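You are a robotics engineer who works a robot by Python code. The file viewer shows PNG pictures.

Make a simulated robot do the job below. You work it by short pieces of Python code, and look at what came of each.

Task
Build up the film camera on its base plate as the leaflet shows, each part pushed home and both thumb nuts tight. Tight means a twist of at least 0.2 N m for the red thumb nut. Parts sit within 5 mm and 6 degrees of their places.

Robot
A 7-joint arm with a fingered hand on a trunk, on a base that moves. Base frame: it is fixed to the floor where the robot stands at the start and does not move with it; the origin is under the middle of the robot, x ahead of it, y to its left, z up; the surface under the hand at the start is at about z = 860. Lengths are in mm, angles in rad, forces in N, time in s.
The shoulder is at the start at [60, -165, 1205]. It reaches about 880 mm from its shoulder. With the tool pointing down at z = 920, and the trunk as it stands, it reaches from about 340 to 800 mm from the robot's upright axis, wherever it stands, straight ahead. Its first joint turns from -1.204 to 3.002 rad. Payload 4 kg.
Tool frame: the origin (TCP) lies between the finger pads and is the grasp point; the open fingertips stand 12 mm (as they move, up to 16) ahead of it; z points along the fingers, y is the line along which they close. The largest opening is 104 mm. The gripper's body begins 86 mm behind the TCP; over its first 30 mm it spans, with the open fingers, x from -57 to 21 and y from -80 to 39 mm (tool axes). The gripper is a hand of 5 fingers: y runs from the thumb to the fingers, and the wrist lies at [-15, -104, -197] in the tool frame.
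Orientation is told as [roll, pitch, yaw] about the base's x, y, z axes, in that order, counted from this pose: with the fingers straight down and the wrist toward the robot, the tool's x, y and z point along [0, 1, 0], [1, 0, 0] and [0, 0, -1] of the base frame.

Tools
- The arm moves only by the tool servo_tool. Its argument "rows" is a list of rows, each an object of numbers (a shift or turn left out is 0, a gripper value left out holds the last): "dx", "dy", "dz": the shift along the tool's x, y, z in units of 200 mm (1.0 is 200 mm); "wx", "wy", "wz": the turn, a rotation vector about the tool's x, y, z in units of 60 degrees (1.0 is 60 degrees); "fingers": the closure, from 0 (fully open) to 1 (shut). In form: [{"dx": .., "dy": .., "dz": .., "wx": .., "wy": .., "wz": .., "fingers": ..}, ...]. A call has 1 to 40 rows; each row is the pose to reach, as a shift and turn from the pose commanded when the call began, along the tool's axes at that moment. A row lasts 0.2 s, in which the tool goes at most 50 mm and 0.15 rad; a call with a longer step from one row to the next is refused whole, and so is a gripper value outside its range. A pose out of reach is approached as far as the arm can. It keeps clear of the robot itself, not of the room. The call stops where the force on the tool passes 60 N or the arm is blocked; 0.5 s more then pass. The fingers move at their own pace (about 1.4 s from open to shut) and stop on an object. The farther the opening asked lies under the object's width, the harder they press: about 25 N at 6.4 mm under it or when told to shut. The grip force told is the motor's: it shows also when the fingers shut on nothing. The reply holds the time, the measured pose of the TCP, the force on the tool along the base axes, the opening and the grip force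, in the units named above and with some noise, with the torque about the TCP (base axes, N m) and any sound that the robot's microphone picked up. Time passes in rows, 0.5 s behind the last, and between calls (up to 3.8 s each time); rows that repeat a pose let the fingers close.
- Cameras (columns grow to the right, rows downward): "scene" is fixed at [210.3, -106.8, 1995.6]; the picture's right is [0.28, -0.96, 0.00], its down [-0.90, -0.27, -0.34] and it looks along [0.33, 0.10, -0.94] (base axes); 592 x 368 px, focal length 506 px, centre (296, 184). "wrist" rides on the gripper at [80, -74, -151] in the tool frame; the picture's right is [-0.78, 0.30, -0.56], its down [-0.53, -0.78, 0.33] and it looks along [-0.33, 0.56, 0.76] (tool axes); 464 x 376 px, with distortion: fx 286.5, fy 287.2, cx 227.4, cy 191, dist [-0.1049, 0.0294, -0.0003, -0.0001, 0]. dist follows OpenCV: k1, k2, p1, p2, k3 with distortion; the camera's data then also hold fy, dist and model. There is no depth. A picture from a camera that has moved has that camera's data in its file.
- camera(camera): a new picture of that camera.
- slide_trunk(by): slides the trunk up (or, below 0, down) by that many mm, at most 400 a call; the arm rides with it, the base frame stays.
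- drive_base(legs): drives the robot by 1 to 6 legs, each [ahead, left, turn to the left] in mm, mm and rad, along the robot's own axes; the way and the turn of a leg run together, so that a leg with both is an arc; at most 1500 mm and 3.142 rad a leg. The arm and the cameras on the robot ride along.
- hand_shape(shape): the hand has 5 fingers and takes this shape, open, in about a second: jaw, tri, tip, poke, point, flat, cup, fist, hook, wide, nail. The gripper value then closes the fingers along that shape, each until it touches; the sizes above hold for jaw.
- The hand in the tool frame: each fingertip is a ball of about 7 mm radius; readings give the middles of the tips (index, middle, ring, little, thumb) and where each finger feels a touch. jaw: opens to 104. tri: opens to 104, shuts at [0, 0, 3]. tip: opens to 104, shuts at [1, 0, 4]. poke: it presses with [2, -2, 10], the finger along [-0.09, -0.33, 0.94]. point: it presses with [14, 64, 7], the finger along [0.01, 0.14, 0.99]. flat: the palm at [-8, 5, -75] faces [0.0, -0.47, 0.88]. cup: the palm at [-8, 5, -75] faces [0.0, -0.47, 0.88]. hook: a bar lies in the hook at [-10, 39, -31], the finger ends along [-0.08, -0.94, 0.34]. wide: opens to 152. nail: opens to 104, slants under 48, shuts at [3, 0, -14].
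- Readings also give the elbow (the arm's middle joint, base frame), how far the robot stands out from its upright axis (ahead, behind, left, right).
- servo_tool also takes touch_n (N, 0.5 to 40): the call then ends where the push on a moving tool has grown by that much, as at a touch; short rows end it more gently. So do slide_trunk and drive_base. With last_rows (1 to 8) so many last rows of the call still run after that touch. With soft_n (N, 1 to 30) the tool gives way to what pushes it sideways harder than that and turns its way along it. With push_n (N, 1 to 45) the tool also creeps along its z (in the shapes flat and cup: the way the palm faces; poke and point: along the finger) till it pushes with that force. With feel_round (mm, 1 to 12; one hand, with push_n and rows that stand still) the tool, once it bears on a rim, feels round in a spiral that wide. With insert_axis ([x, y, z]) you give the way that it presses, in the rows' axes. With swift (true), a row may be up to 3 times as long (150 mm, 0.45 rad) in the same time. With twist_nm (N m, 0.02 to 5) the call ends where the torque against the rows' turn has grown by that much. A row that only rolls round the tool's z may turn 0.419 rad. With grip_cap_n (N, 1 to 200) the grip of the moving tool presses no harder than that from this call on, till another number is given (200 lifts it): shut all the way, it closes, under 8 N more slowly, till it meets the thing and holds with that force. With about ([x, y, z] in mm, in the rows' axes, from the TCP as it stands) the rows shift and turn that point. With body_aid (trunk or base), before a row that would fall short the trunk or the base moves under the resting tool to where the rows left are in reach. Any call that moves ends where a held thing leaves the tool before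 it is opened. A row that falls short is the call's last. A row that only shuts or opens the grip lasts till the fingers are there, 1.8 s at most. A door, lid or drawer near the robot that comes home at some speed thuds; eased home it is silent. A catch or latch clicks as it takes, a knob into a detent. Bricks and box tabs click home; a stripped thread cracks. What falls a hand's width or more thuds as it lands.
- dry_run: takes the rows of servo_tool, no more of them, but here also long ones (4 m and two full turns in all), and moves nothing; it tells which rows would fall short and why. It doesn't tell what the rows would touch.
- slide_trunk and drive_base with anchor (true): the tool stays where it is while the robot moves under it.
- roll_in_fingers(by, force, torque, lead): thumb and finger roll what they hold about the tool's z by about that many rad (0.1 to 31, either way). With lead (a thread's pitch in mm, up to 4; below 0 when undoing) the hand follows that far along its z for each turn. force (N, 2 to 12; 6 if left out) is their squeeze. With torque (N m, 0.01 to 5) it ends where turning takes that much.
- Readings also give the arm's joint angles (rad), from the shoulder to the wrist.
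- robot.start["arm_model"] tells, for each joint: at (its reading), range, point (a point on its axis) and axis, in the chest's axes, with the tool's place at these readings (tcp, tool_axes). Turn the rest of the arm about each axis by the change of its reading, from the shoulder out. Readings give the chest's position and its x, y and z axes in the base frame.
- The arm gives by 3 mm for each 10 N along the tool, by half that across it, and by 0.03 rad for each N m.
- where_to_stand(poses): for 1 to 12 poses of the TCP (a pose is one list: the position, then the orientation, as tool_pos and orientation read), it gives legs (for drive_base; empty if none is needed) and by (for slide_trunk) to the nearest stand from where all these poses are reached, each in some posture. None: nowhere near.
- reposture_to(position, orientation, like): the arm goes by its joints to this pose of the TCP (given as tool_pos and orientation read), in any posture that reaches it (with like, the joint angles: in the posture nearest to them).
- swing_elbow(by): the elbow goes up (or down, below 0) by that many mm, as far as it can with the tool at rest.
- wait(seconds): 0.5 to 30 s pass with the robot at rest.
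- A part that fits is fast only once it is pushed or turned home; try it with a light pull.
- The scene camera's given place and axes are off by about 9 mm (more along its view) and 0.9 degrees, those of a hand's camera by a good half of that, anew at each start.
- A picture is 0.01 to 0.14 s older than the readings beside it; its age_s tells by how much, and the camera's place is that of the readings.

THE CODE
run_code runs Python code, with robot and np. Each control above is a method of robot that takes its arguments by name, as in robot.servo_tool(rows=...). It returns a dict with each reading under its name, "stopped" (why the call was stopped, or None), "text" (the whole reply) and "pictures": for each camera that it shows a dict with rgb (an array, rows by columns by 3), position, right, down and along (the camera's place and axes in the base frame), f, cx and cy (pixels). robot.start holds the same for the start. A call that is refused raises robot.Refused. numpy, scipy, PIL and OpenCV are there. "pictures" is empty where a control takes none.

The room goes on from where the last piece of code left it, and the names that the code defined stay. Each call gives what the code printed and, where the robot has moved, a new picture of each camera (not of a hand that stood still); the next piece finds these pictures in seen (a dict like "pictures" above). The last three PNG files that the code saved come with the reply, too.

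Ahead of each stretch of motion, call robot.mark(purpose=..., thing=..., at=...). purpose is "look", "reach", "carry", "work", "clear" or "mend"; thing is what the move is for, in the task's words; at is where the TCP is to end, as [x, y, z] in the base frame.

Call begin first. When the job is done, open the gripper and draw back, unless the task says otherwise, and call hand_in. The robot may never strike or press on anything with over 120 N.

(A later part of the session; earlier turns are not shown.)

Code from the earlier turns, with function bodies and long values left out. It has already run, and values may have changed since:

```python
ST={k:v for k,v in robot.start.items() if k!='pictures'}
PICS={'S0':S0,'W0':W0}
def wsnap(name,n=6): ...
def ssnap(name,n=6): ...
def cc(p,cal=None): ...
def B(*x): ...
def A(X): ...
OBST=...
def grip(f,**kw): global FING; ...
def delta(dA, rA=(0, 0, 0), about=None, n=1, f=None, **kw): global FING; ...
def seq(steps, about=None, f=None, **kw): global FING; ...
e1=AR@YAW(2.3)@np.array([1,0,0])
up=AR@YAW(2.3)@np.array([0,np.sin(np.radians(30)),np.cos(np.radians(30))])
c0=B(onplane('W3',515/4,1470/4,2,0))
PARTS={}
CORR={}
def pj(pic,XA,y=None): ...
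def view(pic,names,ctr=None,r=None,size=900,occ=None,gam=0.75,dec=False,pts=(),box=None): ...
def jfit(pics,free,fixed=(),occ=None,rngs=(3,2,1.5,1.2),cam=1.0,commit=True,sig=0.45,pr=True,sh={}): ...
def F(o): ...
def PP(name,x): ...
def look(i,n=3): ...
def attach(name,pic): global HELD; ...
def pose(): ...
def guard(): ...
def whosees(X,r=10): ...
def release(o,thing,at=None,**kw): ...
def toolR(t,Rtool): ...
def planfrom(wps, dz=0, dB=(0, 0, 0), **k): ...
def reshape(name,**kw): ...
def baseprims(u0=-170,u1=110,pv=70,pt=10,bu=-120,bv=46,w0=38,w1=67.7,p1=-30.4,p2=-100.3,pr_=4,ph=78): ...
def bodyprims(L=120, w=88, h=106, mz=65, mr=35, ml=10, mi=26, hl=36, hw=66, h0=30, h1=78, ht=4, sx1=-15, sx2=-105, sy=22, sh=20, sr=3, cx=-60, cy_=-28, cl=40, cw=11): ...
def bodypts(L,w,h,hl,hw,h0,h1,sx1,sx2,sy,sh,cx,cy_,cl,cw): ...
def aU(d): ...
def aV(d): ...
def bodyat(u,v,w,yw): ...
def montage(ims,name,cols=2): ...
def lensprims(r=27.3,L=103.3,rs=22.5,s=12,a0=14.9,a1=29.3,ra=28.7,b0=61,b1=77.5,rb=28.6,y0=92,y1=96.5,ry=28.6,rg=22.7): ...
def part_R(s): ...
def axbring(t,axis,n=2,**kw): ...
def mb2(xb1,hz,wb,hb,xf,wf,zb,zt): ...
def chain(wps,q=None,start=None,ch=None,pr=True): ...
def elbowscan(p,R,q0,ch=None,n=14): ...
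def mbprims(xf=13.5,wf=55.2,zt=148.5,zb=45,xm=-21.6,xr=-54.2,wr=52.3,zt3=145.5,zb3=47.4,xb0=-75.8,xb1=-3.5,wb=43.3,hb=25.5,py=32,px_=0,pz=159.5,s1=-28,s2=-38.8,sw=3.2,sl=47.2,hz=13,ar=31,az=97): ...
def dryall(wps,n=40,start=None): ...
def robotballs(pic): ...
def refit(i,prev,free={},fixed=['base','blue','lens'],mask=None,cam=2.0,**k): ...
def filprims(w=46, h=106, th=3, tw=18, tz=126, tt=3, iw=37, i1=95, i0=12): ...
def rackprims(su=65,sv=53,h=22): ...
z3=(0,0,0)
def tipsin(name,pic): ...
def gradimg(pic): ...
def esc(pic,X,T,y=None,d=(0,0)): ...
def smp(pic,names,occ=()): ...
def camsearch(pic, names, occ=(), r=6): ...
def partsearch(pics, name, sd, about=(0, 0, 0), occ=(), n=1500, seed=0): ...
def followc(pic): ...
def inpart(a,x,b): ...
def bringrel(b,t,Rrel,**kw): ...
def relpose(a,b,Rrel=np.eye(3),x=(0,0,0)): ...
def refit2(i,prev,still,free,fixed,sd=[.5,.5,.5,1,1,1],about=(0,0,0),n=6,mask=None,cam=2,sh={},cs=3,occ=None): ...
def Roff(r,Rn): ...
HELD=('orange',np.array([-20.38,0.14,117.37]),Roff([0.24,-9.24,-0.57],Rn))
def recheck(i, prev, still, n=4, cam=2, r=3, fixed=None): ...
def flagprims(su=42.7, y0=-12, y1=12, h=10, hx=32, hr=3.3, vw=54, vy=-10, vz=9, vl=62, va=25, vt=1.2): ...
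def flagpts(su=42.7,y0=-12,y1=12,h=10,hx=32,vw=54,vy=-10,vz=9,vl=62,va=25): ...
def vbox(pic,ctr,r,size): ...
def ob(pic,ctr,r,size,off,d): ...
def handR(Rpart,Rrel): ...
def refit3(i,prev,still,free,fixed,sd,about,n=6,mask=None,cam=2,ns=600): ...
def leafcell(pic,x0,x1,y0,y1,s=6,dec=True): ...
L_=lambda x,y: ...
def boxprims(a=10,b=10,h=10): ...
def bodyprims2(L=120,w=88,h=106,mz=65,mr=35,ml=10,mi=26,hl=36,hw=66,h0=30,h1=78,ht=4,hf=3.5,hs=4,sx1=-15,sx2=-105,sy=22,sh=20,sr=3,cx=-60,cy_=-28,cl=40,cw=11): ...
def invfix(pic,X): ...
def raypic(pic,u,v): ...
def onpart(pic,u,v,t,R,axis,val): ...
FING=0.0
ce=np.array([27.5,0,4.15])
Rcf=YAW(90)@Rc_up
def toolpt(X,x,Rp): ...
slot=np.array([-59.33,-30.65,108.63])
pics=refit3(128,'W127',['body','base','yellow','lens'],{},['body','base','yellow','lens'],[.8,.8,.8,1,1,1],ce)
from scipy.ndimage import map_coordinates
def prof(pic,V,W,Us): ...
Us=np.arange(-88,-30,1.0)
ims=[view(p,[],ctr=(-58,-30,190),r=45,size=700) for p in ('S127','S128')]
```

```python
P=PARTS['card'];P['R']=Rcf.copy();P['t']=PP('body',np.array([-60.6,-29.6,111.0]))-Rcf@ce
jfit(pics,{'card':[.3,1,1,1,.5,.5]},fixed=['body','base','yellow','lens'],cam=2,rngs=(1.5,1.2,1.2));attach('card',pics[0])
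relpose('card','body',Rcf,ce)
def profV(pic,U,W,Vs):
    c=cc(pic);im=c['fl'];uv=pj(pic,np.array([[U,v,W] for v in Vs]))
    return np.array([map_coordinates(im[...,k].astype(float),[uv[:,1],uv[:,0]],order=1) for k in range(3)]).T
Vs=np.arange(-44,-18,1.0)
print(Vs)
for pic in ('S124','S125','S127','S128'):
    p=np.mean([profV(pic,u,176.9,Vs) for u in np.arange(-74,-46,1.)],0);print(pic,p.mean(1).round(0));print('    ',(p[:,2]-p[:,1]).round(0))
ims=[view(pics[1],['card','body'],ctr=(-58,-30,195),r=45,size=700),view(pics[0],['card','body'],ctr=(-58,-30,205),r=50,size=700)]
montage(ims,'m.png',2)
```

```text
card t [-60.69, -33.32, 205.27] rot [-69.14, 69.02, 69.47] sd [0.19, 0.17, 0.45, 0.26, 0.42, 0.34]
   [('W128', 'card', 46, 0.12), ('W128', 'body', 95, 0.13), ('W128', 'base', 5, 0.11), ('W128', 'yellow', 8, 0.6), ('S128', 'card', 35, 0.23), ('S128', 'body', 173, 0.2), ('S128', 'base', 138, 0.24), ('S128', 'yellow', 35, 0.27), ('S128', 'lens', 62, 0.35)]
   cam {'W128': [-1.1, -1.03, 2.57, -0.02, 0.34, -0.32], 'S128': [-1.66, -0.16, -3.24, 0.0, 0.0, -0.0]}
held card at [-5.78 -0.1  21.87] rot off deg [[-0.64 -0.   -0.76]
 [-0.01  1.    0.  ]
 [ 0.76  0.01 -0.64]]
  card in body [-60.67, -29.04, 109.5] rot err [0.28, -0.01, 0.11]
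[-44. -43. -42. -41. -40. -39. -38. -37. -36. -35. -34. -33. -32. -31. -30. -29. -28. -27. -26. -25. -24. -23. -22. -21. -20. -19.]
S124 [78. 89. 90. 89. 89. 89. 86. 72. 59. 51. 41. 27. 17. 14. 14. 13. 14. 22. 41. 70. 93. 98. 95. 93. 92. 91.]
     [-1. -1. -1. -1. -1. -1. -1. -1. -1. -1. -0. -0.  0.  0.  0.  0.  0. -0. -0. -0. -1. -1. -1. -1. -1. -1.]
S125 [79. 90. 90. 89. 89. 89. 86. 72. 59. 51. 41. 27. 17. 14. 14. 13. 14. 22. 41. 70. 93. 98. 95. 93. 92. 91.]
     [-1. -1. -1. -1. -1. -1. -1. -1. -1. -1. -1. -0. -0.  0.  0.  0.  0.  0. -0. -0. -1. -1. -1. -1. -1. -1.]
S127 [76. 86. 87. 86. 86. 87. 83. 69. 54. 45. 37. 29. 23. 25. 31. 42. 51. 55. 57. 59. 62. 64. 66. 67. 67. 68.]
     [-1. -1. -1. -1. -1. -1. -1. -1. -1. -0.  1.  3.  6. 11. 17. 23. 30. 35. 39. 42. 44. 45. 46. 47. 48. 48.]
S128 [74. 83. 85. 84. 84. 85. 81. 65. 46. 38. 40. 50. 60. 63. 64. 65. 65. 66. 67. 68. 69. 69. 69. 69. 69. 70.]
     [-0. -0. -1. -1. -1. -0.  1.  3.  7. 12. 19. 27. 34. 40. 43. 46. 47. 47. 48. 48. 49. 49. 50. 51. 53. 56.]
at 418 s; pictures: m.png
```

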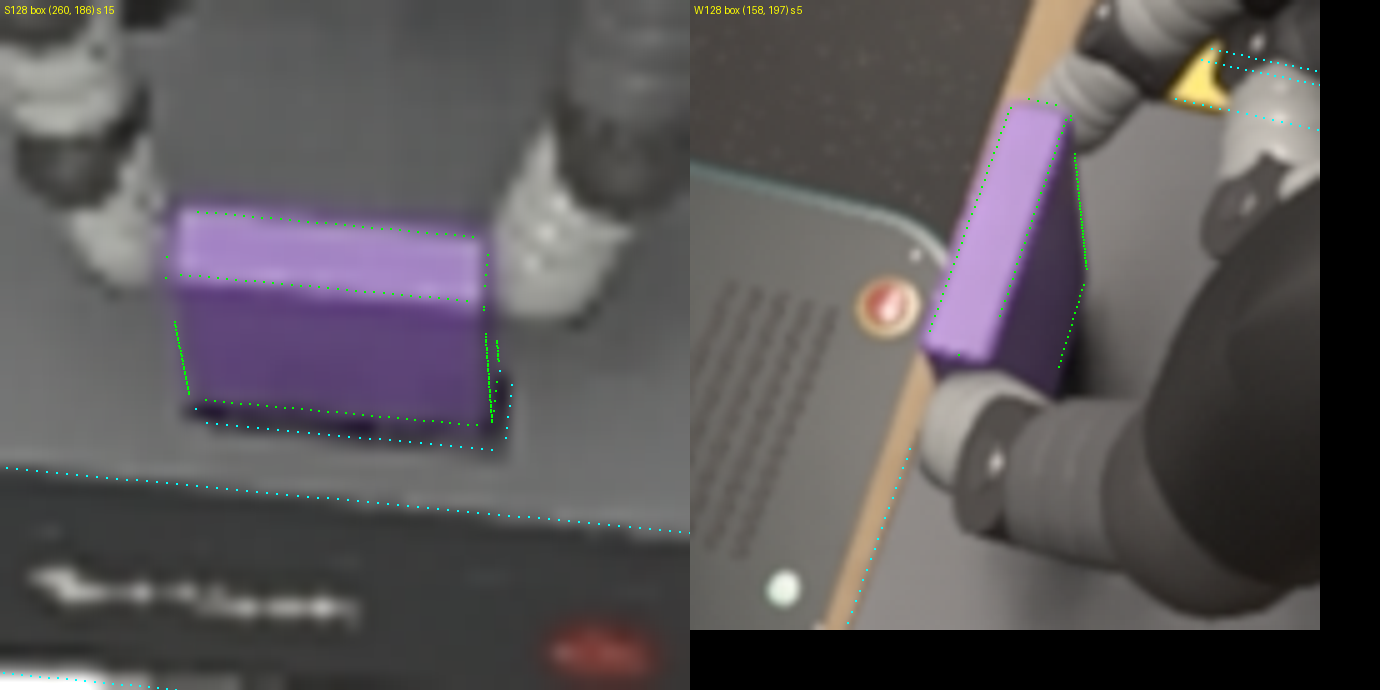

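```python
delta([1.2,-1.4,0],n=1)
ssnap('S129',5);CORR['S129']=CORR['S128'].copy()
def cardchk(pic):
    for W in (184,192):
        p=prof(pic,-34.5,W,Us);s=p[:,2]-p[:,1];s=s-np.median(np.r_[s[:4],s[-4:]]);m=np.median(s[22:36])
        i=np.where(s>m/2)[0];a=i[0];b=i[-1]
        ua=Us[a-1]+(m/2-s[a-1])/(s[a]-s[a-1]);ub=Us[b]+(s[b]-m/2)/(s[b]-s[b+1])
        print(pic,W,'ctr',round((ua+ub)/2,2),'w',round(ub-ua,2))
    p=np.mean([profV(pic,u,176.9,Vs) for u in np.arange(-74,-46,1.)],0);s=p[:,2]-p[:,1];a=np.argmax(s>23.5)
    print('front edge',Vs[a-1]+(23.5-s[a-1])/(s[a]-s[a-1]),p.mean(1).round(0))
cardchk('S128');cardchk('S129')
montage([view('S129',[],ctr=(-58,-30,190),r=45,size=700)],'m.png',1)
```

```text
t 418.4 pos [481.3, 14.3, 1091.4] ori [ 39.71  -0.74 100.84] F [0.5, 0.5, 0.3] T [-0.01, 0.0, 0.02] open 32.9 grip 4.6 | stop: None 
  moved [ 3.64 -2.09  0.65] [0.15 0.03 0.05] nowA [-59.42 -26.47 229.49] FA [-0.39  0.59  0.3 ] TA [-0.0, -0.01, 0.02]
S128 184 ctr -60.91 w 39.19
S128 192 ctr -60.71 w 39.36
front edge -33.45294342904914 [74. 83. 85. 84. 84. 85. 81. 65. 46. 38. 40. 50. 60. 63. 64. 65. 65. 66. 67. 68. 69. 69. 69. 69. 69. 70.]
S129 184 ctr -59.03 w 40.11
S129 192 ctr -58.79 w 39.89
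front edge -35.403781428524645 [73. 82. 83. 83. 83. 84. 81. 64. 48. 51. 62. 67. 67. 68. 68. 68. 68. 69. 69. 69. 69. 68. 67. 69. 77. 99.]
at 418 s; pictures: scene, wrist, m.png
```

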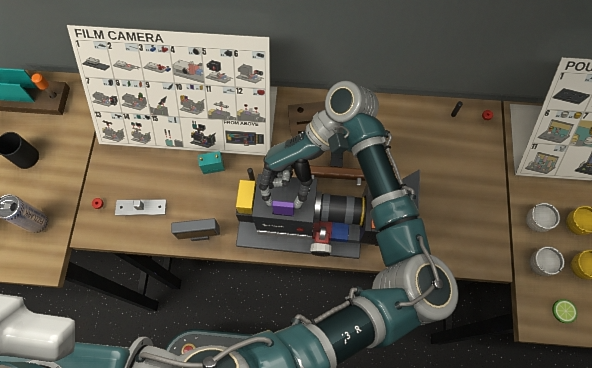

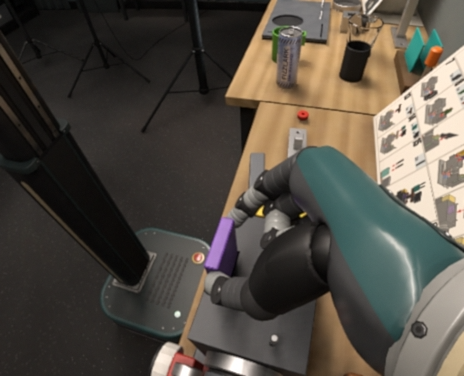

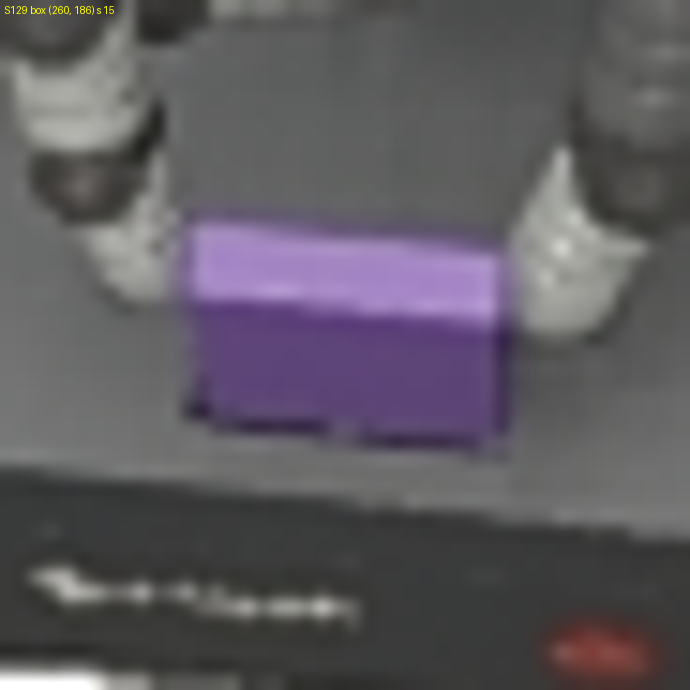

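```python
seq([([-0.6,0.5,-1],[0,0,0]),([-0.6,0.5,-3],[0,0,0]),([-0.6,0.5,-6],[0,0,0]),([-0.6,0.5,-10],[0,0,0]),([-0.6,0.5,-15],[0,0,0]),([-0.6,0.5,-20],[0,0,0]),([-0.6,0.5,-25],[0,0,0]),([-0.6,0.5,-29],[0,0,0]),([-0.6,0.5,-33],[0,0,0]),([-0.6,0.5,-37],[0,0,0])],touch_n=2.5)
print(ST.get('heard'));ssnap('S130',4);CORR['S130']=CORR['S128'].copy()
montage([view('S130',[],ctr=(-58,-30,190),r=45,size=700)],'m.png',1)
```

```text
t 421.1 pos [481.1, 15.2, 1059.9] ori [ 39.71  -0.86 100.9 ] F [-0.3, 0.5, 0.8] T [-0.01, -0.01, -0.01] open 33.1 grip 4.8 | stop: stopped in row 10: the force on the tool changed by as much as was asked; the commanded pose now lies on the row's line, as far along as the tool got {'stopped in row 10': "the force on the tool changed by as much as was asked; the commanded pose now lies on the row's line, as far along as the tool got"}
  moved [ -0.99   0.84 -34.18] [-0.07 -0.02 -0.03] nowA [-60.41 -25.63 195.31] FA [-0.55 -0.2   0.8 ] TA [0.01, -0.01, -0.01]
None
at 421 s; pictures: scene, wrist, m.png
```

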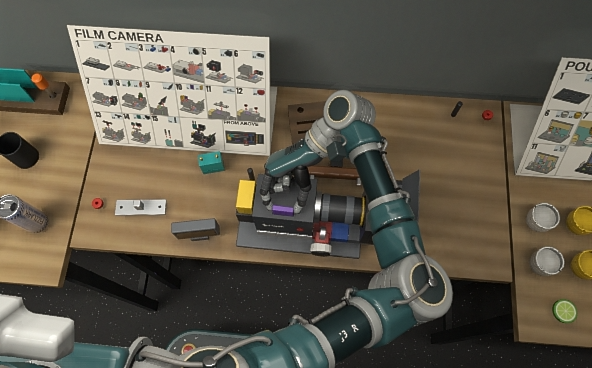

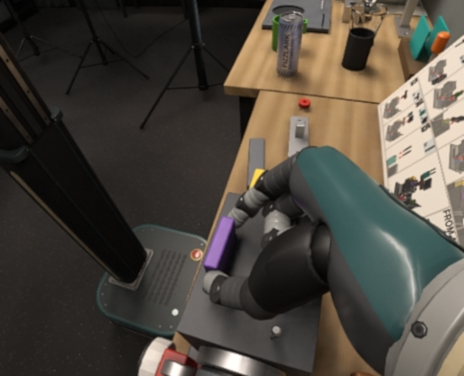

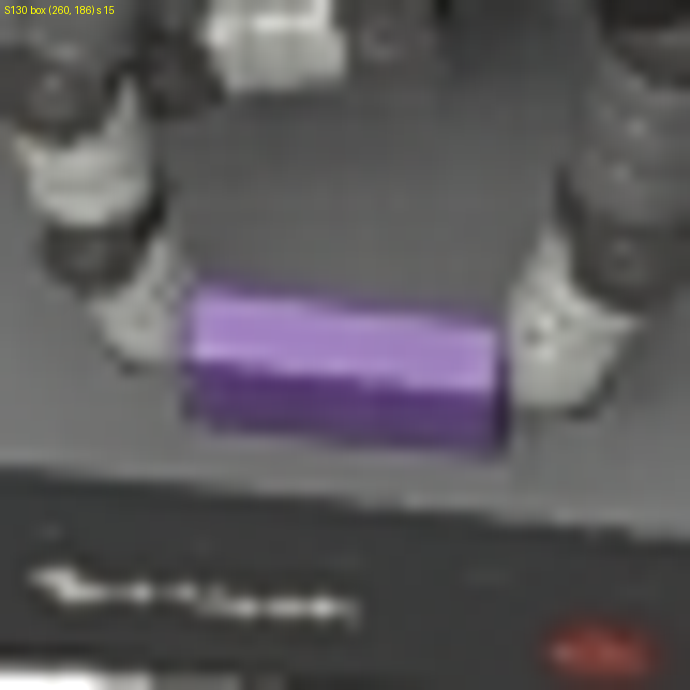

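```python
robot.mark(purpose='work',thing='memory card',at=(pose()[0]-[0,0,3]).round().tolist())
seq([([0,0,0],[0,0,0])]*2+[([0,0,-1.5*k],[0,0,0]) for k in range(1,5)],touch_n=10,grip_cap_n=22)
print(ST.get('heard'));print(ST['text'][:1200])
```

```text
t 423.1 pos [483.9, 16.6, 1057.6] ori [ 39.48  -0.46 100.9 ] F [6.3, 6.7, -2.2] T [-0.31, -0.13, -0.02] open 30.9 grip 21.6 | stop: stopped in row 6: the force on the tool changed by as much as was asked; the commanded pose now lies on the row's line, as far along as the tool got {'stopped in row 6': "the force on the tool changed by as much as was asked; the commanded pose now lies on the row's line, as far along as the tool got"}
  moved [-0.24  3.12 -0.7 ] [ 0.17 -0.3   0.12] nowA [-60.65 -22.51 194.61] FA [-5.36  7.48 -2.2 ] TA [0.07, -0.33, -0.02]
None
t: 423.1
tool_pos: [483.9, 16.6, 1057.6]
orientation: [0.689, -0.008, 1.761]
force: [6.3, 6.7, -2.2]
ft_torque: [-0.31, -0.13, -0.02]
opening: 30.9
grasp_force: 21.6
shape: tip
fingertips: [[7.2, 21.0, 3.7], [-9.1, -3.0, -59.8], [-24.7, -4.1, -64.5], [-36.8, -5.0, -71.7], [-2.8, -19.0, 2.3]]
touch: [[7.1, 16.9, 4.7], -, -, -, [0.3, -21.7, 9.3]]
joint angles: [0.757, 0.862, -0.846, 1.436, 1.962, -1.787, -0.84]
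elbow: [360.6, -222.3, 1217.6]
joints allow a turn about the tool's z of: [4.189, -1.396]
trunk travel left (down, up): [-873.0, 37.0]
robot x, y, heading: [53.8, 134.8, 0.201]
stands out: [593.0, 240.0, 240.0, 493.0]
chest position: [56.3, 133.0, 1377.6]
chest axes: [[0.9797, 0.2004, -0.0033], [-0.2004, 0.9797, 0.0021], [0.0037, -0.0014, 1.0]]
stops so far: 1, the hardest at 64 N
stopped in row 6: the force on the tool changed by as much as was asked; the commanded pose now lies on the row's line, as far along as the tool got
at 423 s; pictures: scene, wrist
```

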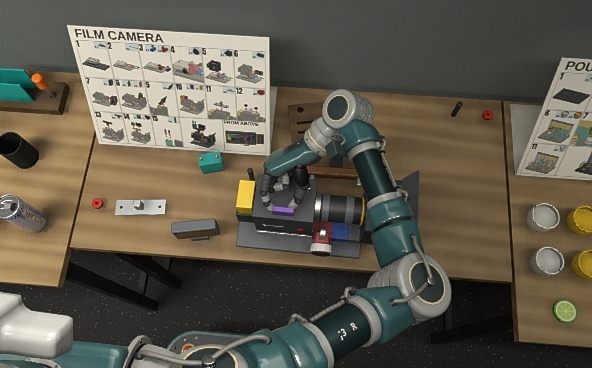

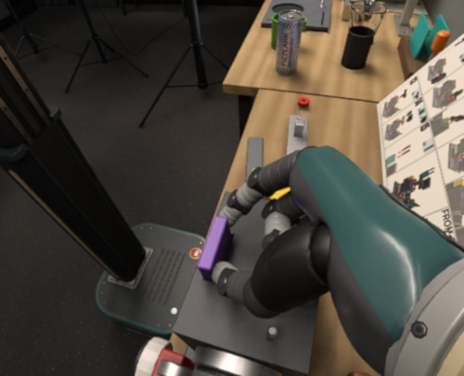

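```python
robot.mark(purpose='work',thing='memory card',at=B([-60,-27,222]).round().tolist())
grip(F(52),grip_cap_n=8)
print(A(pose()[0]),ST['fingertips'],ST['touch'])
pics=look(131,4);CORR['S131']=CORR['S128'].copy();CORR['W131']=CORR['W128'].copy()
P=PARTS['card'];P['R']=Rcf.copy();P['t']=PP('body',slot+[0,0,-32])-Rcf@ce
jfit(pics,{'card':[.3,.3,2,.5,.3,.3]},fixed=['body','base','yellow','lens'],cam=2,rngs=(2,1.5,1.2))
relpose('card','body',Rcf,ce)
ims=[view(pics[1],['card','body'],ctr=(-58,-30,190),r=45,size=700),view(pics[0],['card','body'],ctr=(-58,-30,190),r=50,size=700)]
montage(ims,'m.png',2)
```

```text
t 425.7 pos [483.4, 16.6, 1058.0] ori [ 40.28  -0.92 100.73] F [0.2, 0.1, -0.3] T [-0.04, 0.03, 0.02] open 52.8 grip 0.1 | stop: None 
  tips [[0.5, 33.4, 3.9], [-9.3, -4.5, -46.8], [-24.6, -6.7, -55.2], [-37.6, -6.9, -61.3], [0.3, -33.7, 2.3]]
Traceback (most recent call last):
  File "code287", line 3, in <module>
    print(A(pose()[0]),ST['fingertips'],ST['touch'])
                                        ~~^^^^^^^^^
KeyError: 'touch'
at 426 s; pictures: scene, wrist
```

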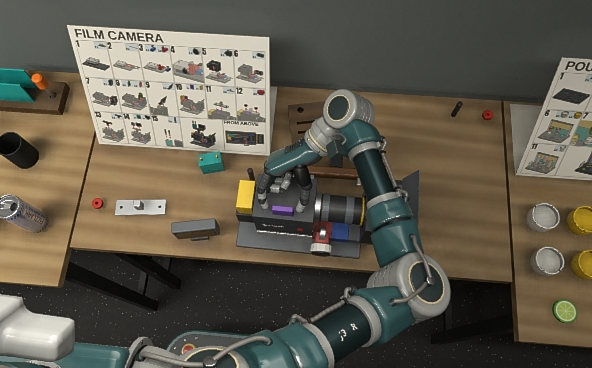

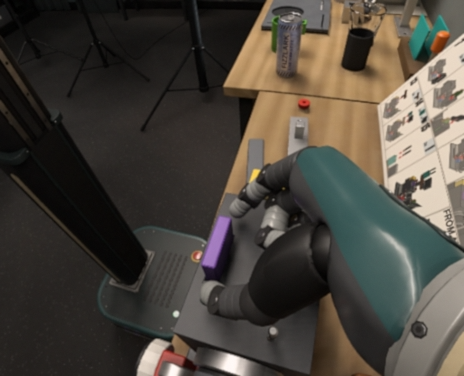

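```python
print(A(pose()[0]))
pics=look(131,4);CORR['S131']=CORR['S128'].copy();CORR['W131']=CORR['W128'].copy()
P=PARTS['card'];P['R']=Rcf.copy();P['t']=PP('body',slot+[0,0,-32])-Rcf@ce
camsearch('W131',['body','base','yellow','lens'],['card'],r=3)
jfit(pics,{'card':[.3,.3,2,.5,.3,.3]},fixed=['body','base','yellow','lens'],cam=2,rngs=(2,1.5,1.2))
relpose('card','body',Rcf,ce);tipsin('body','W131')
ims=[view(pics[1],['card','body'],ctr=(-58,-30,190),r=45,size=700),view(pics[0],['card','body'],ctr=(-58,-30,190),r=50,size=700)]
montage(ims,'m.png',2)
```

```text
[-62.04 -24.19 195.18]
camsearch W131 [ 0.5 -0.4  2.1 -0.   0.3 -0.3] score 4.37
card t [-59.64, -34.88, 175.59] rot [-69.17, 68.93, 69.37] sd [0.2, 0.17, 0.53, 0.36, 0.28, 0.2]
   [('W131', 'card', 58, 0.23), ('W131', 'body', 145, 0.13), ('W131', 'base', 6, 0.22), ('W131', 'yellow', 8, 0.17), ('S131', 'card', 26, 0.43), ('S131', 'body', 170, 0.21), ('S131', 'base', 136, 0.27), ('S131', 'yellow', 35, 0.27), ('S131', 'lens', 54, 0.39)]
   cam {'W131': [-1.25, 0.27, 1.14, -0.26, 0.13, -0.11], 'S131': [-1.57, -0.3, -2.64, 0.0, 0.0, -0.0]}
  card in body [-59.57, -30.6, 79.82] rot err [0.29, -0.13, 0.08]
tips in body [[-94.3, -26.4, 123.1], [-27.1, -25.6, 123.4]] touch []
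at 426 s; pictures: m.png
```

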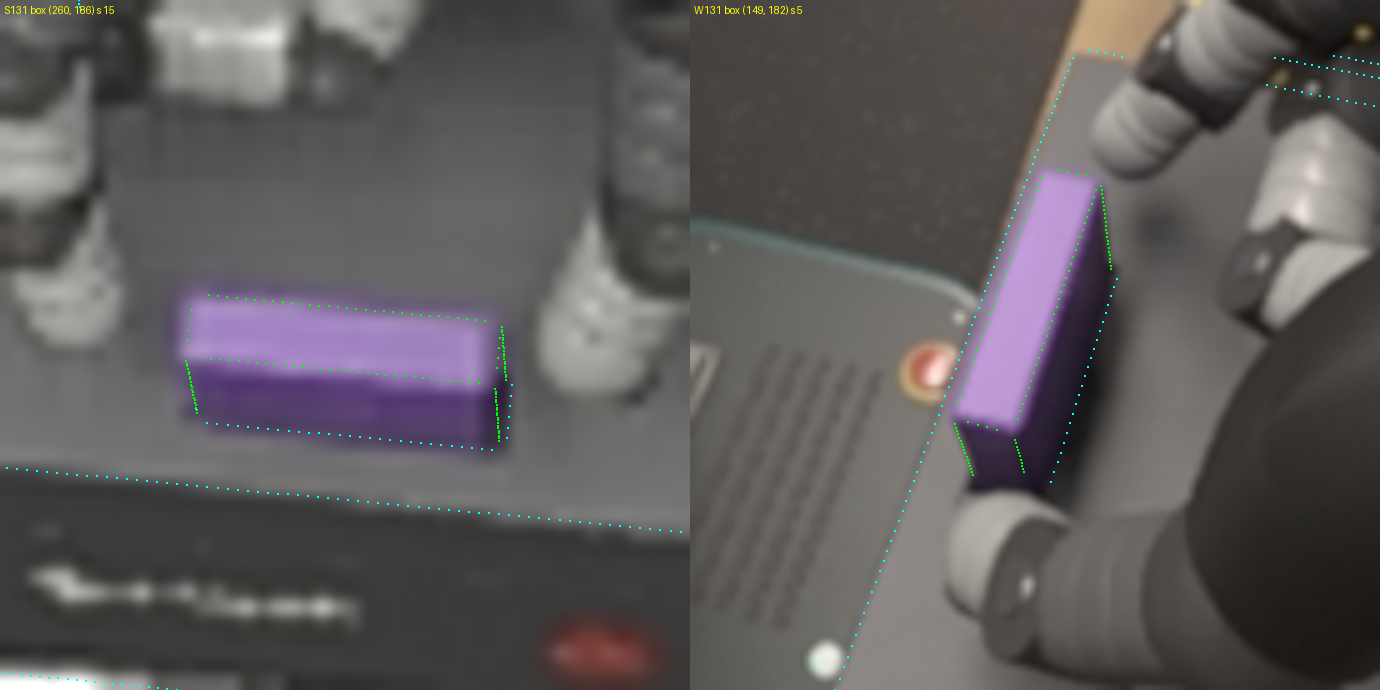

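```python
robot.mark(purpose='work',thing='memory card',at=B([-61,-29,213]).round().tolist())
f0=FING
seq([([0,-1,12],z3,f0),([1,-4,23],z3,f0),([1,-4.8,24],z3,.75),([1,-4.8,24],z3,1),([1,-4.8,24],z3,1),([1,-4.8,23],z3,1)],grip_cap_n=10)
wsnap('W132',2);CORR['W132']=CORR['W131'].copy();tipsin('body','W132')
seq([([0,0,-2*k],z3) for k in range(1,9)],touch_n=12)
print(ST.get('heard'),ST['fingertips'],ST.get('touch'))
```

```text
t 429.0 pos [476.4, 14.1, 1079.3] ori [ 40.28  -0.97 100.73] F [-0.4, 0.1, 0.4] T [0.0, -0.04, 0.03] open 0.0 grip 10.2 | stop: None 
  moved [ 1.19 -6.97 22.33] [0.16 0.09 0.08] nowA [-61.38 -31.08 217.5 ] FA [-0.18 -0.37  0.4 ] TA [0.04, -0.01, 0.03]
tips in body [[-59.7, -39.3, 150.3], [-58.1, -29.7, 146.6]] touch []
t 430.5 pos [478.6, 14.3, 1080.3] ori [ 39.88  -1.2  100.73] F [2.3, 0.9, 4.5] T [-0.01, -0.04, -0.01] open 0.0 grip 10.1 | stop: stopped in row 5: the force on the tool changed by as much as was asked; the commanded pose now lies on the row's line, as far along as the tool got {'stopped in row 5': "the force on the tool changed by as much as was asked; the commanded pose now lies on the row's line, as far along as the tool got"}
  moved [ 1.27  1.38 -1.78] [ 0.13  0.15 -0.26] nowA [-60.11 -29.7  215.72] FA [-0.44  2.43  4.5 ] TA [0.04, -0.02, -0.01]
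None [[2.5, -2.0, 1.7], [-8.3, -3.9, -49.2], [-25.0, -6.7, -56.4], [-35.5, -7.8, -62.5], [-6.1, -2.9, 1.1]] None
at 431 s; pictures: scene, wrist
```

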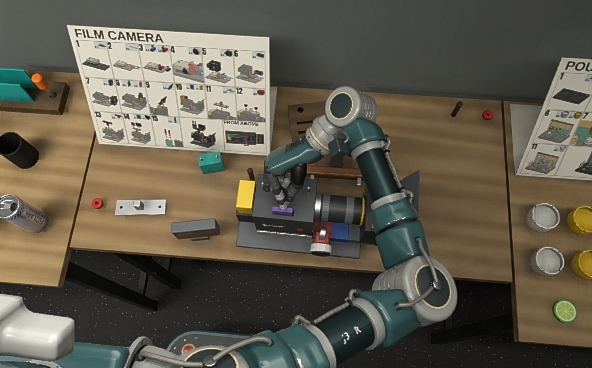

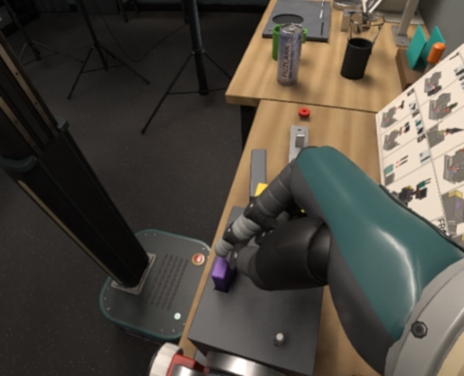

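```python
seq([([0,-3,1],z3)]+[([0,-3.5,-1.5*k],z3) for k in range(1,7)],touch_n=12)
print(ST.get('heard'),ST['fingertips'],ST.get('touch'))
pics=look(133,4);CORR['S133']=CORR['S128'].copy();CORR['W133']=CORR['W131'].copy()
camsearch('W133',['body','base','yellow','lens'],['card'],r=3)
jfit(pics,{'card':[.1,.1,2,.1,.1,.1]},fixed=['body','base','yellow','lens'],cam=2,rngs=(2,1.5,1.2))
relpose('card','body',Rcf,ce);tipsin('body','W133')
ims=[view(pics[1],['card','body'],ctr=(-58,-30,190),r=45,size=700),view(pics[0],['card','body'],ctr=(-58,-30,190),r=50,size=700)]
montage(ims,'m.png',2)
```

```text
t 435.2 pos [476.0, 14.8, 1080.6] ori [ 39.53  -0.92 100.55] F [-0.1, 0.4, 0.3] T [0.01, 0.0, -0.01] open 0.0 grip 10.0 | stop: stopped in row 5: the force on the tool changed by as much as was asked; the commanded pose now lies on the row's line, as far along as the tool got {'stopped in row 5': "the force on the tool changed by as much as was asked; the commanded pose now lies on the row's line, as far along as the tool got"}
  moved [-0.55 -2.2   2.51] [ 0.44 -0.25  0.04] nowA [-60.67 -31.88 218.13] FA [-0.41 -0.02  0.3 ] TA [0.0, 0.01, -0.01]
None [[2.5, -2.0, 1.7], [-8.6, -4.2, -47.7], [-25.4, -7.2, -55.9], [-37.3, -9.1, -62.3], [-7.7, -1.3, 2.3]] None
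camsearch W133 [-1.  -0.8  1.3 -0.3  0.1 -0.1] score 4.66
card t [-59.6, -34.93, 177.46] rot [-69.14, 68.94, 69.37] sd [0.09, 0.09, 0.79, 0.1, 0.1, 0.1]
   [('W133', 'card', 19, 0.18), ('W133', 'body', 99, 0.12), ('W133', 'base', 11, 0.18), ('W133', 'yellow', 3, 0.22), ('S133', 'card', 15, 0.66), ('S133', 'body', 179, 0.19), ('S133', 'base', 138, 0.26), ('S133', 'yellow', 35, 0.27), ('S133', 'lens', 58, 0.35)]
   cam {'W133': [-0.58, -2.77, 1.34, 0.09, 0.34, -0.29], 'S133': [-1.67, -0.09, -3.18, 0.0, 0.0, -0.0]}
  card in body [-59.53, -30.64, 81.69] rot err [0.3, -0.12, 0.06]
tips in body [[-56.9, -32.7, 148.3], [-57.6, -25.3, 141.4]] touch []
at 440 s; pictures: scene, wrist, m.png
```

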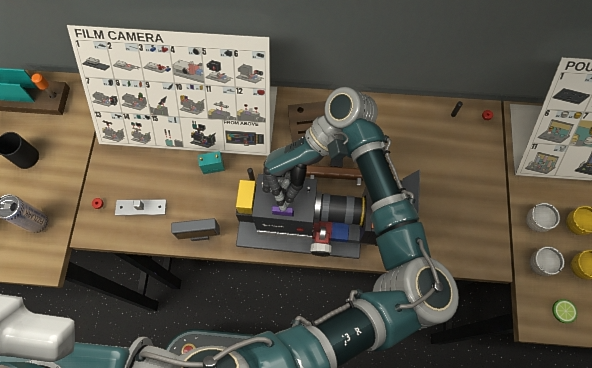

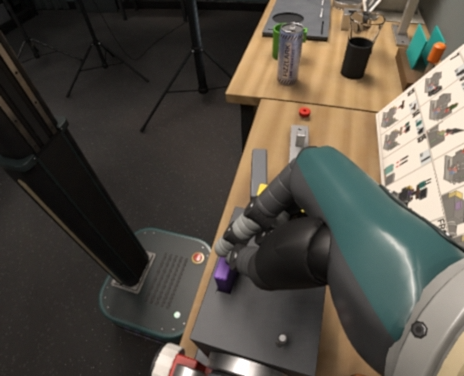

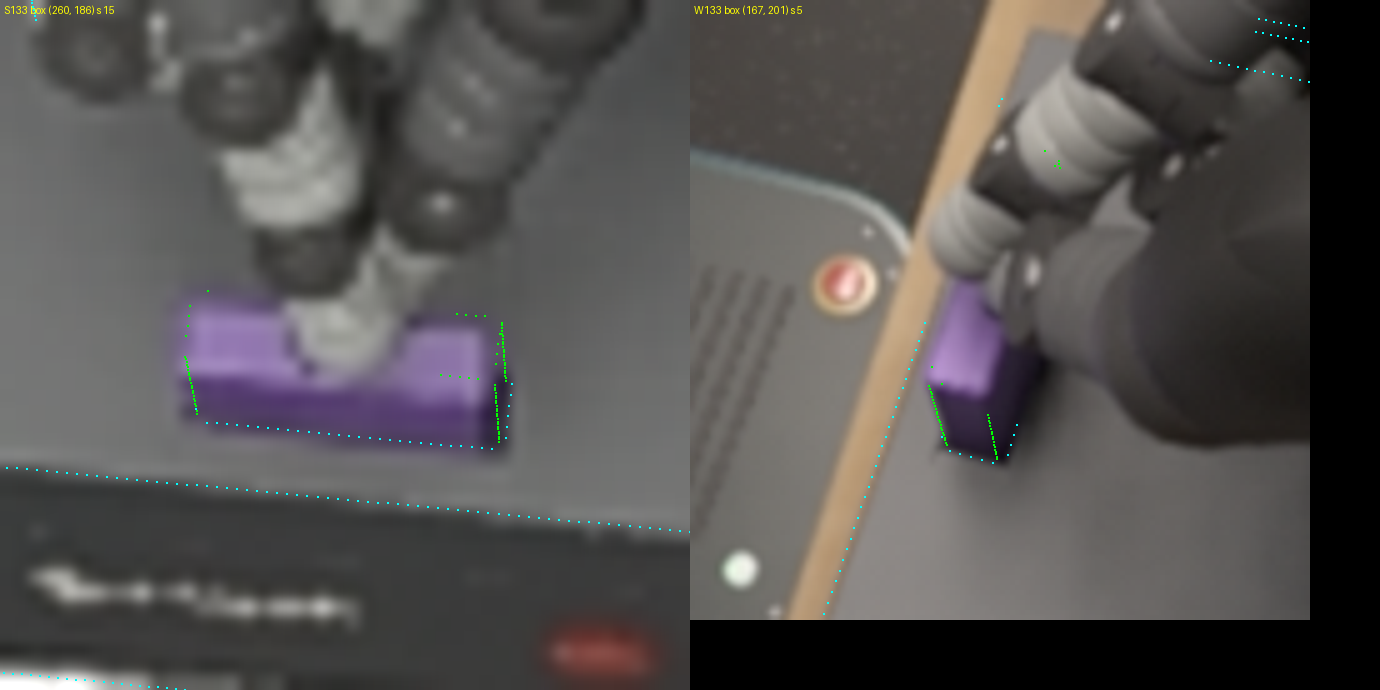

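```python
P=PARTS['card']
for dz,tl in ((79.8,3),(74,0)):
    P['R']=aU(tl)@Rcf;P['t']=PP('body',np.array([-59.6,-30.6+(0.8 if tl else 0),dz]))-P['R']@ce
    jfit(pics,{'card':[.3,1,2,3,.3,.3]},fixed=['body','base','yellow','lens'],cam=2,rngs=(2,1.5,1.2))
    relpose('card','body',Rcf,ce)
ims=[view(pics[1],['card','body'],ctr=(-58,-30,190),r=45,size=700),view(pics[0],['card','body'],ctr=(-58,-30,190),r=40,size=700),view('W131',[],ctr=(-58,-30,190),r=40,size=700),view('W133',[],ctr=(-58,-30,190),r=40,size=700)]
montage(ims,'m.png',2)
```

```text
card t [-59.56, -35.2, 176.1] rot [-68.74, 68.72, 69.57] sd [0.24, 0.32, 1.27, 0.86, 0.29, 0.3]
   [('W133', 'card', 20, 0.23), ('W133', 'body', 98, 0.12), ('W133', 'base', 11, 0.15), ('W133', 'yellow', 3, 0.17), ('S133', 'card', 15, 0.65), ('S133', 'body', 179, 0.19), ('S133', 'base', 138, 0.26), ('S133', 'yellow', 35, 0.27), ('S133', 'lens', 58, 0.35)]
   cam {'W133': [-0.67, -2.46, 1.72, 0.04, 0.3, -0.34], 'S133': [-1.66, -0.11, -3.25, 0.0, 0.0, -0.0]}
  card in body [-59.52, -30.71, 80.36] rot err [0.73, -0.05, -0.01]
card t [-59.39, -35.12, 169.41] rot [-69.45, 69.58, 69.14] sd [0.24, 0.42, 1.15, 1.12, 0.29, 0.3]
   [('W133', 'card', 17, 0.14), ('W133', 'body', 99, 0.11), ('W133', 'base', 11, 0.15), ('W133', 'yellow', 3, 0.21), ('S133', 'card', 12, 0.47), ('S133', 'body', 179, 0.19), ('S133', 'base', 138, 0.26), ('S133', 'yellow', 35, 0.28), ('S133', 'lens', 58, 0.35)]
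   cam {'W133': [-0.62, -2.51, 1.56, 0.05, 0.32, -0.31], 'S133': [-1.66, -0.12, -3.17, 0.0, 0.0, -0.0]}
  card in body [-59.4, -31.13, 73.59] rot err [-0.32, 0.06, -0.03]
at 440 s; pictures: m.png
```

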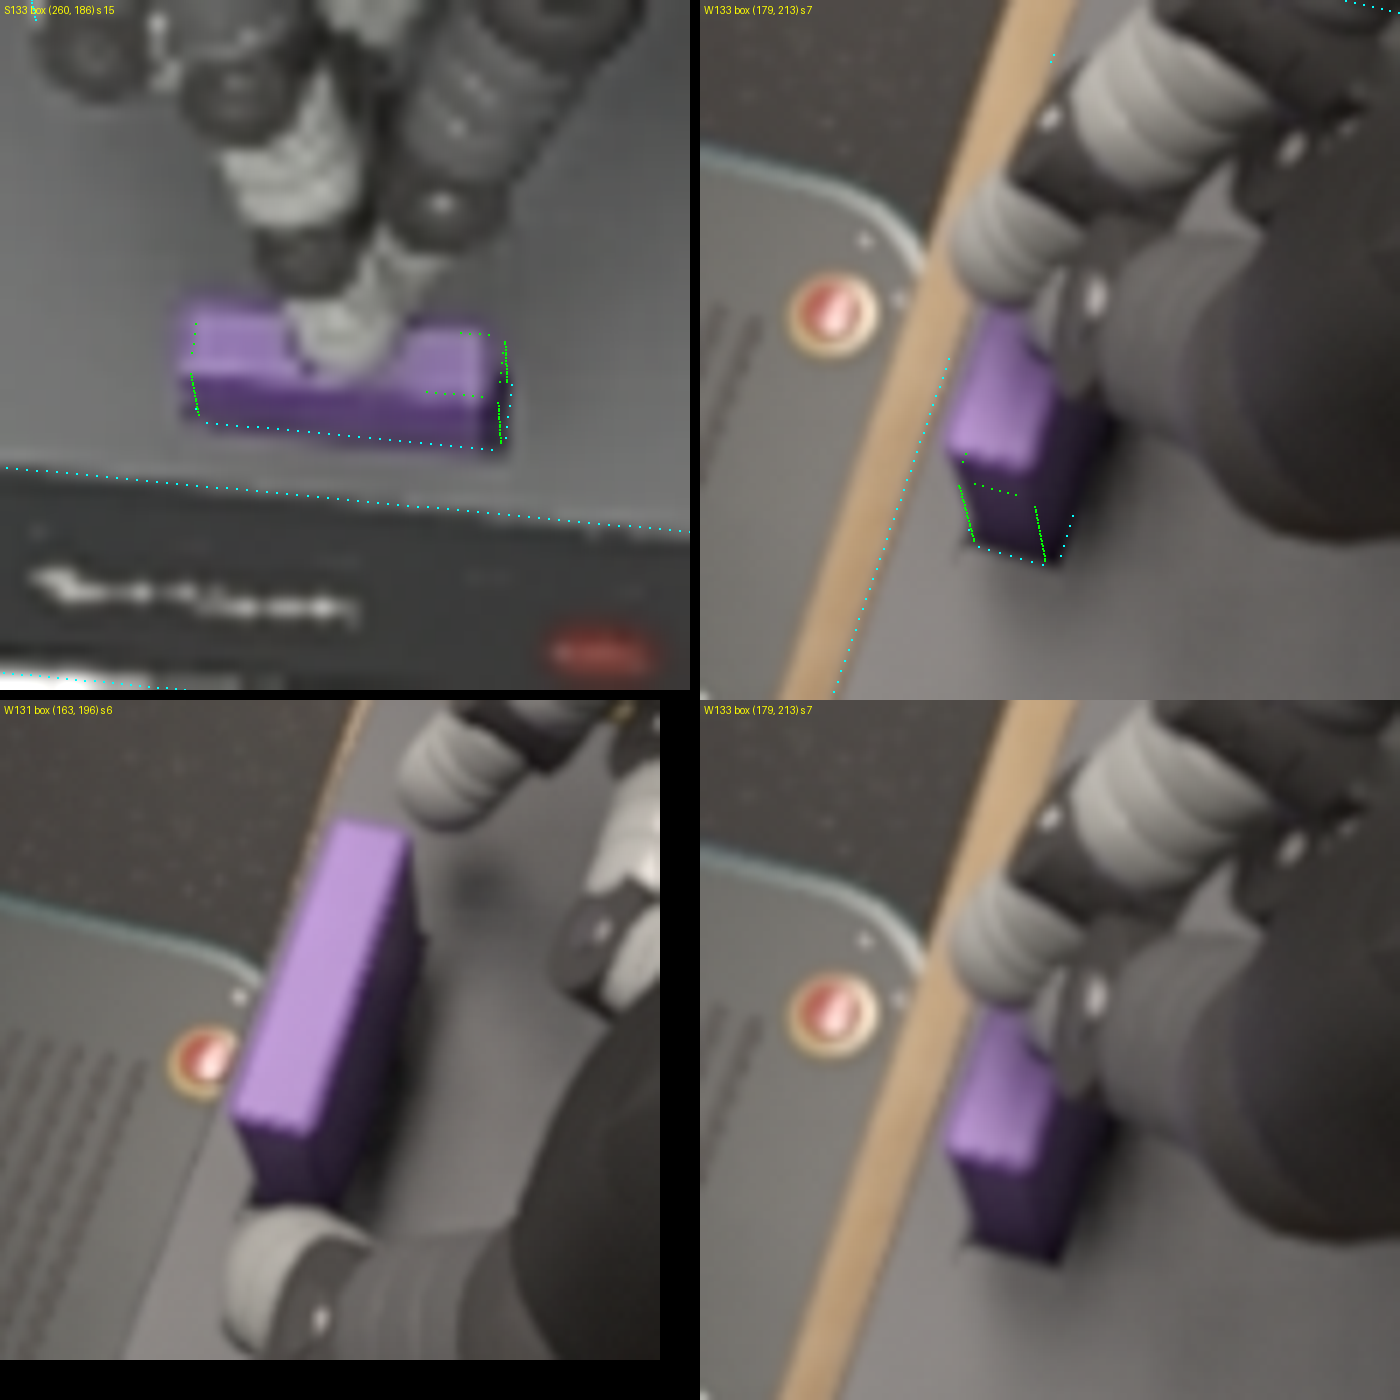

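```python
print([k for k in PICS if k.startswith('W')])
ims=[leafcell('W3',-420,0,0,300,3)]
montage(ims,'m.png',1)
```

```text
['W0', 'W1', 'W2', 'W3', 'W4', 'W5', 'W6', 'W7', 'W8', 'W9', 'W10', 'W11', 'W12', 'W13', 'W14', 'W15', 'W16', 'W17', 'W18', 'W19', 'W20', 'W21', 'W22', 'W23', 'W24', 'W25', 'W26', 'W27', 'W28', 'W29', 'W30', 'W31', 'W32', 'W33', 'W34', 'W35', 'W36', 'W37', 'W38', 'W39', 'W40', 'W41', 'W42', 'W43', 'W44', 'W45', 'W46', 'W47', 'W48', 'W49', 'W50', 'W51', 'W52', 'W53', 'W54', 'W55', 'W56', 'W57', 'W58', 'W59', 'W60', 'W61', 'W62', 'W63', 'W64', 'W65', 'W66', 'W67', 'W68', 'W69', 'W70', 'W71', 'W72', 'W73', 'W74', 'W75', 'W76', 'W77', 'W78', 'W79', 'W80', 'W81', 'W82', 'W83', 'W84', 'W85', 'W86', 'W87', 'W88', 'W89', 'W90', 'W91', 'W92', 'W93', 'W94', 'W95', 'W96', 'W97', 'W98', 'W99', 'W100', 'W101', 'W102', 'W103', 'W104', 'W105', 'W106', 'W107', 'W108', 'W109', 'W110', 'W111', 'W112', 'W113', 'W114', 'W115', 'W116', 'W117', 'W118', 'W119', 'W120', 'W121', 'W122', 'W123', 'W124', 'W125', 'W126', 'W127', 'W128', 'W131', 'W132', 'W133']
at 440 s; pictures: m.png
```

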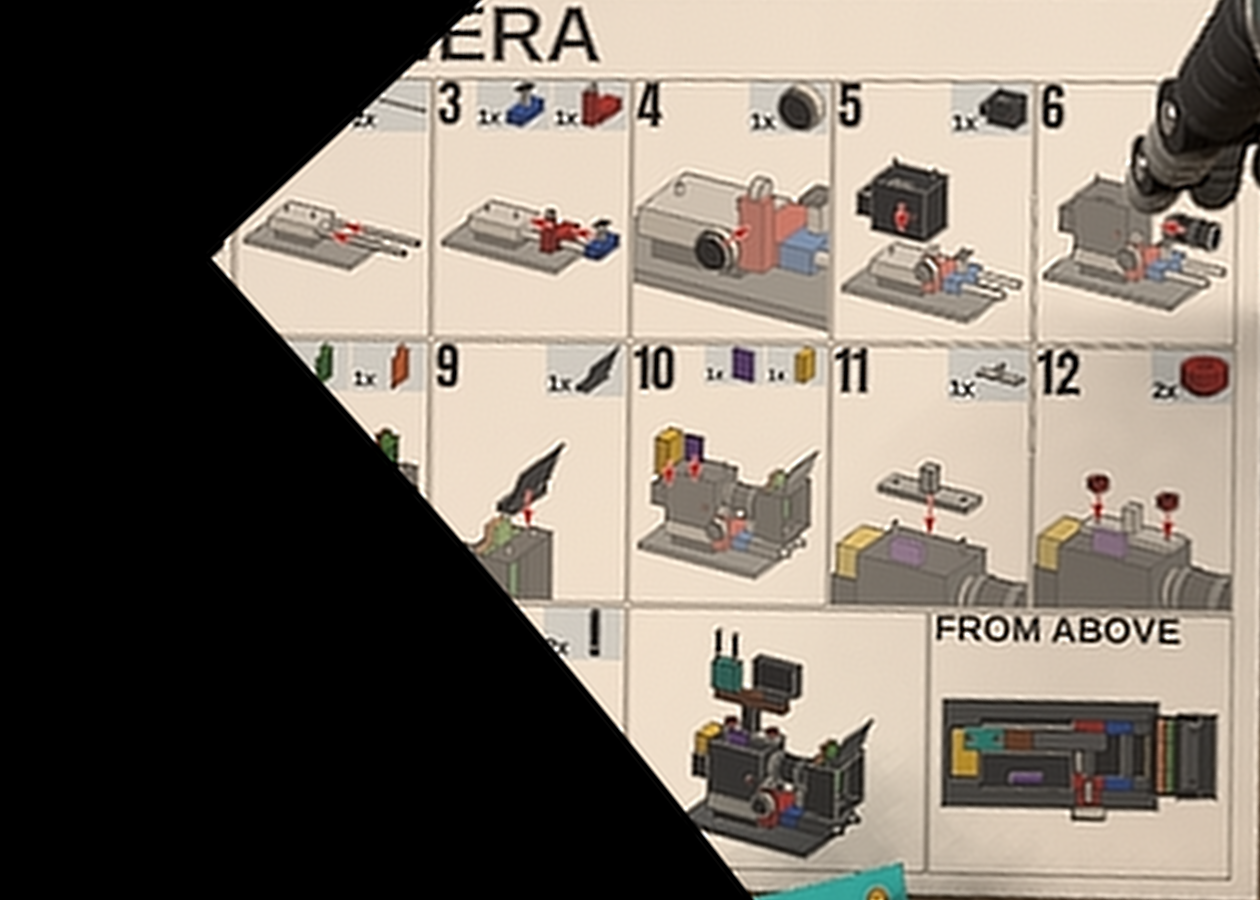

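```python
res=[]
Xc=c0+e1*(-110)+up*130
print(c0,e1,up)
for k in PICS:
    if k[0]!='W':continue
    c=cc(k);d=Xc-c['position'];z=d@c['along']
    if z<=0: continue
    u=np.array([d@c['right'],d@c['down']])/z*c['f']+[c['cx'],c['cy']]
    n_=np.cross(e1,up)
    if 20<u[0]<444 and 20<u[1]<356: res.append((round(np.linalg.norm(d)/np.sqrt(abs(d@n_)/np.linalg.norm(d))*z/np.linalg.norm(d)),k,u.round()))
res.sort(key=lambda r:r[0]);print(res[:14])
montage([leafcell(r[1],-150,-5,95,190,4) for r in res[:6]],'m.png',2)
```

```text
[653.32 108.88 862.8 ] [ 0.23 -0.97  0.  ] [0.49 0.12 0.87]
[(298, 'W3', array([122., 213.])), (310, 'W113', array([331.,  99.])), (323, 'W121', array([194.,  40.])), (330, 'W112', array([304., 112.])), (334, 'W34', array([336.,  34.])), (338, 'W4', array([285., 305.])), (351, 'W118', array([170.,  59.])), (352, 'W119', array([170.,  60.])), (353, 'W117', array([172.,  60.])), (354, 'W115', array([172.,  60.])), (354, 'W116', array([175.,  61.])), (355, 'W120', array([172.,  62.])), (367, 'W114', array([171.,  70.])), (378, 'W5', array([285.,  81.]))]
at 440 s; pictures: m.png
```

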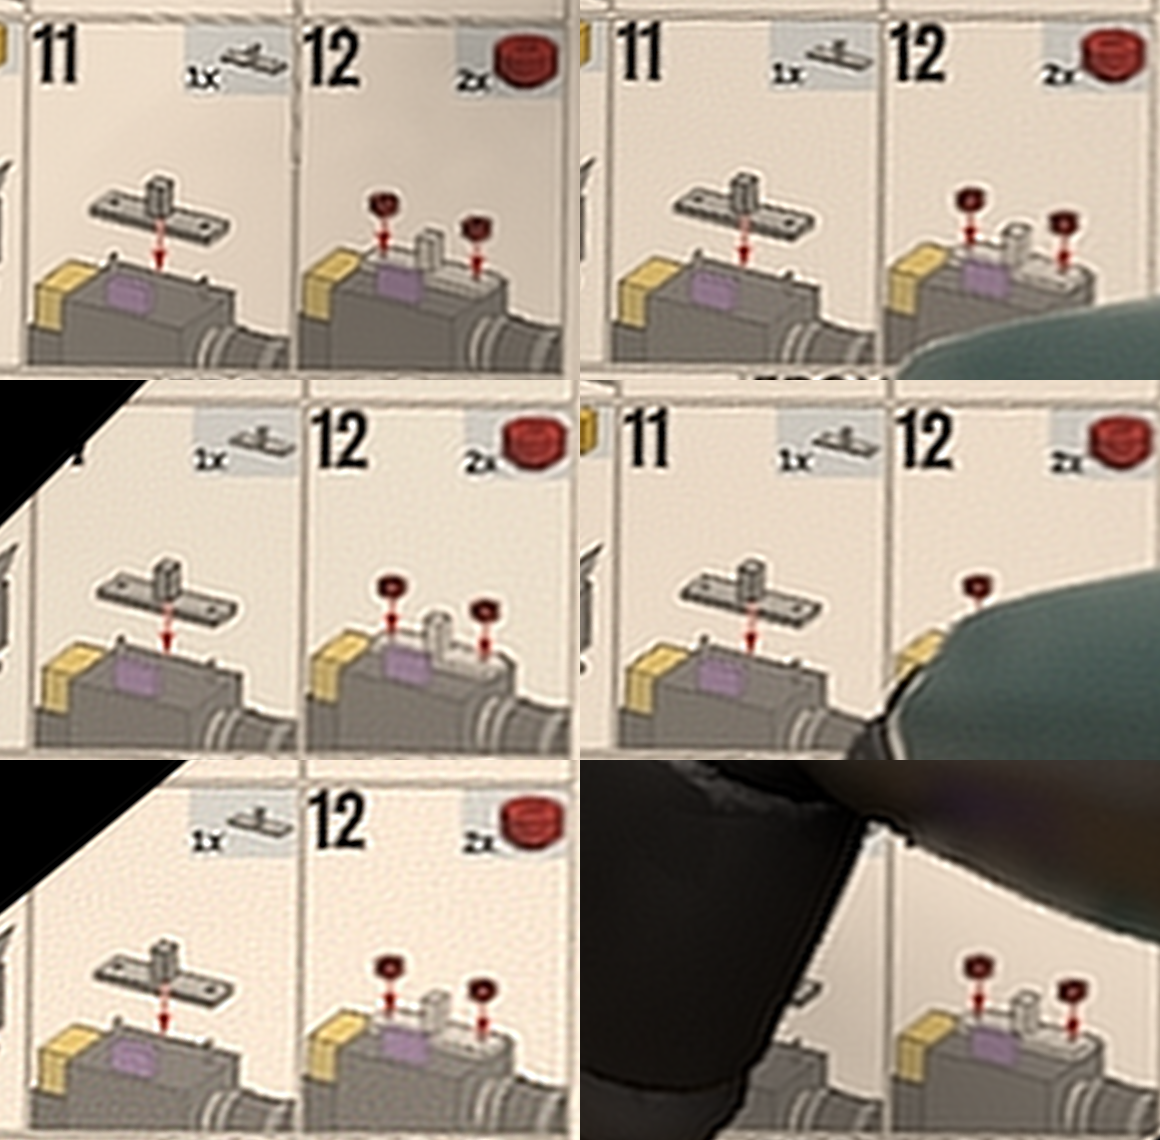

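```python
P=PARTS['card'];P['R']=aU(1.5)@Rcf;P['t']=PP('body',np.array([-59.5,-30.6,80]))-P['R']@ce
HELD.clear() if isinstance(HELD,list) else None
print(HELD)
print(OBST.keys())
whosees((-405,1,10),70)
```

```text
('card', array([-5.78, -0.1 , 21.87]), array([[-0.64, -0.  , -0.76],
       [-0.01,  1.  ,  0.  ],
       [ 0.76,  0.01, -0.64]]))
dict_keys(['monitor', 'teal', 'topplate', 'post', 'plate', 'bridge', 'handle', 'ant1', 'ant2', 'table', 'wall', 'leaf2', 'rodN', 'rodF', 'red#0', 'red#1', 'red#2', 'red#3', 'blue#0', 'blue#1', 'blue#2', 'knob#0', 'knob#1', 'lens#0', 'lens#1', 'lens#2', 'lens#3', 'lens#4', 'rack#0', 'green#0', 'green#1', 'orange#0', 'orange#1', 'flag#0', 'flag#1', 'mbox#0', 'mbox#1', 'mbox#2', 'mbox#3', 'mbox#4', 'mbox#5', 'yellow#0', 'body#0', 'body#1', 'body#3', 'body#5', 'body#6'])
at 440 s; pictures: none, as the robot has not moved
```

```python
ws=whosees((-405,1,10),55);print(ws[:14])
montage([view(k,[],ctr=(-430,1,10),r=100,size=660) for k,_ in ws[:6]],'m.png',2)
```

```text
[('W122', 132), ('W34', 252), ('W5', 501), ('W131', 546), ('W58', 550), ('W57', 559), ('W46', 580), ('W69', 693), ('W68', 708), ('W67', 720), ('W110', 799), ('W111', 799), ('W109', 803), ('W106', 804)]
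at 440 s; pictures: m.png
```

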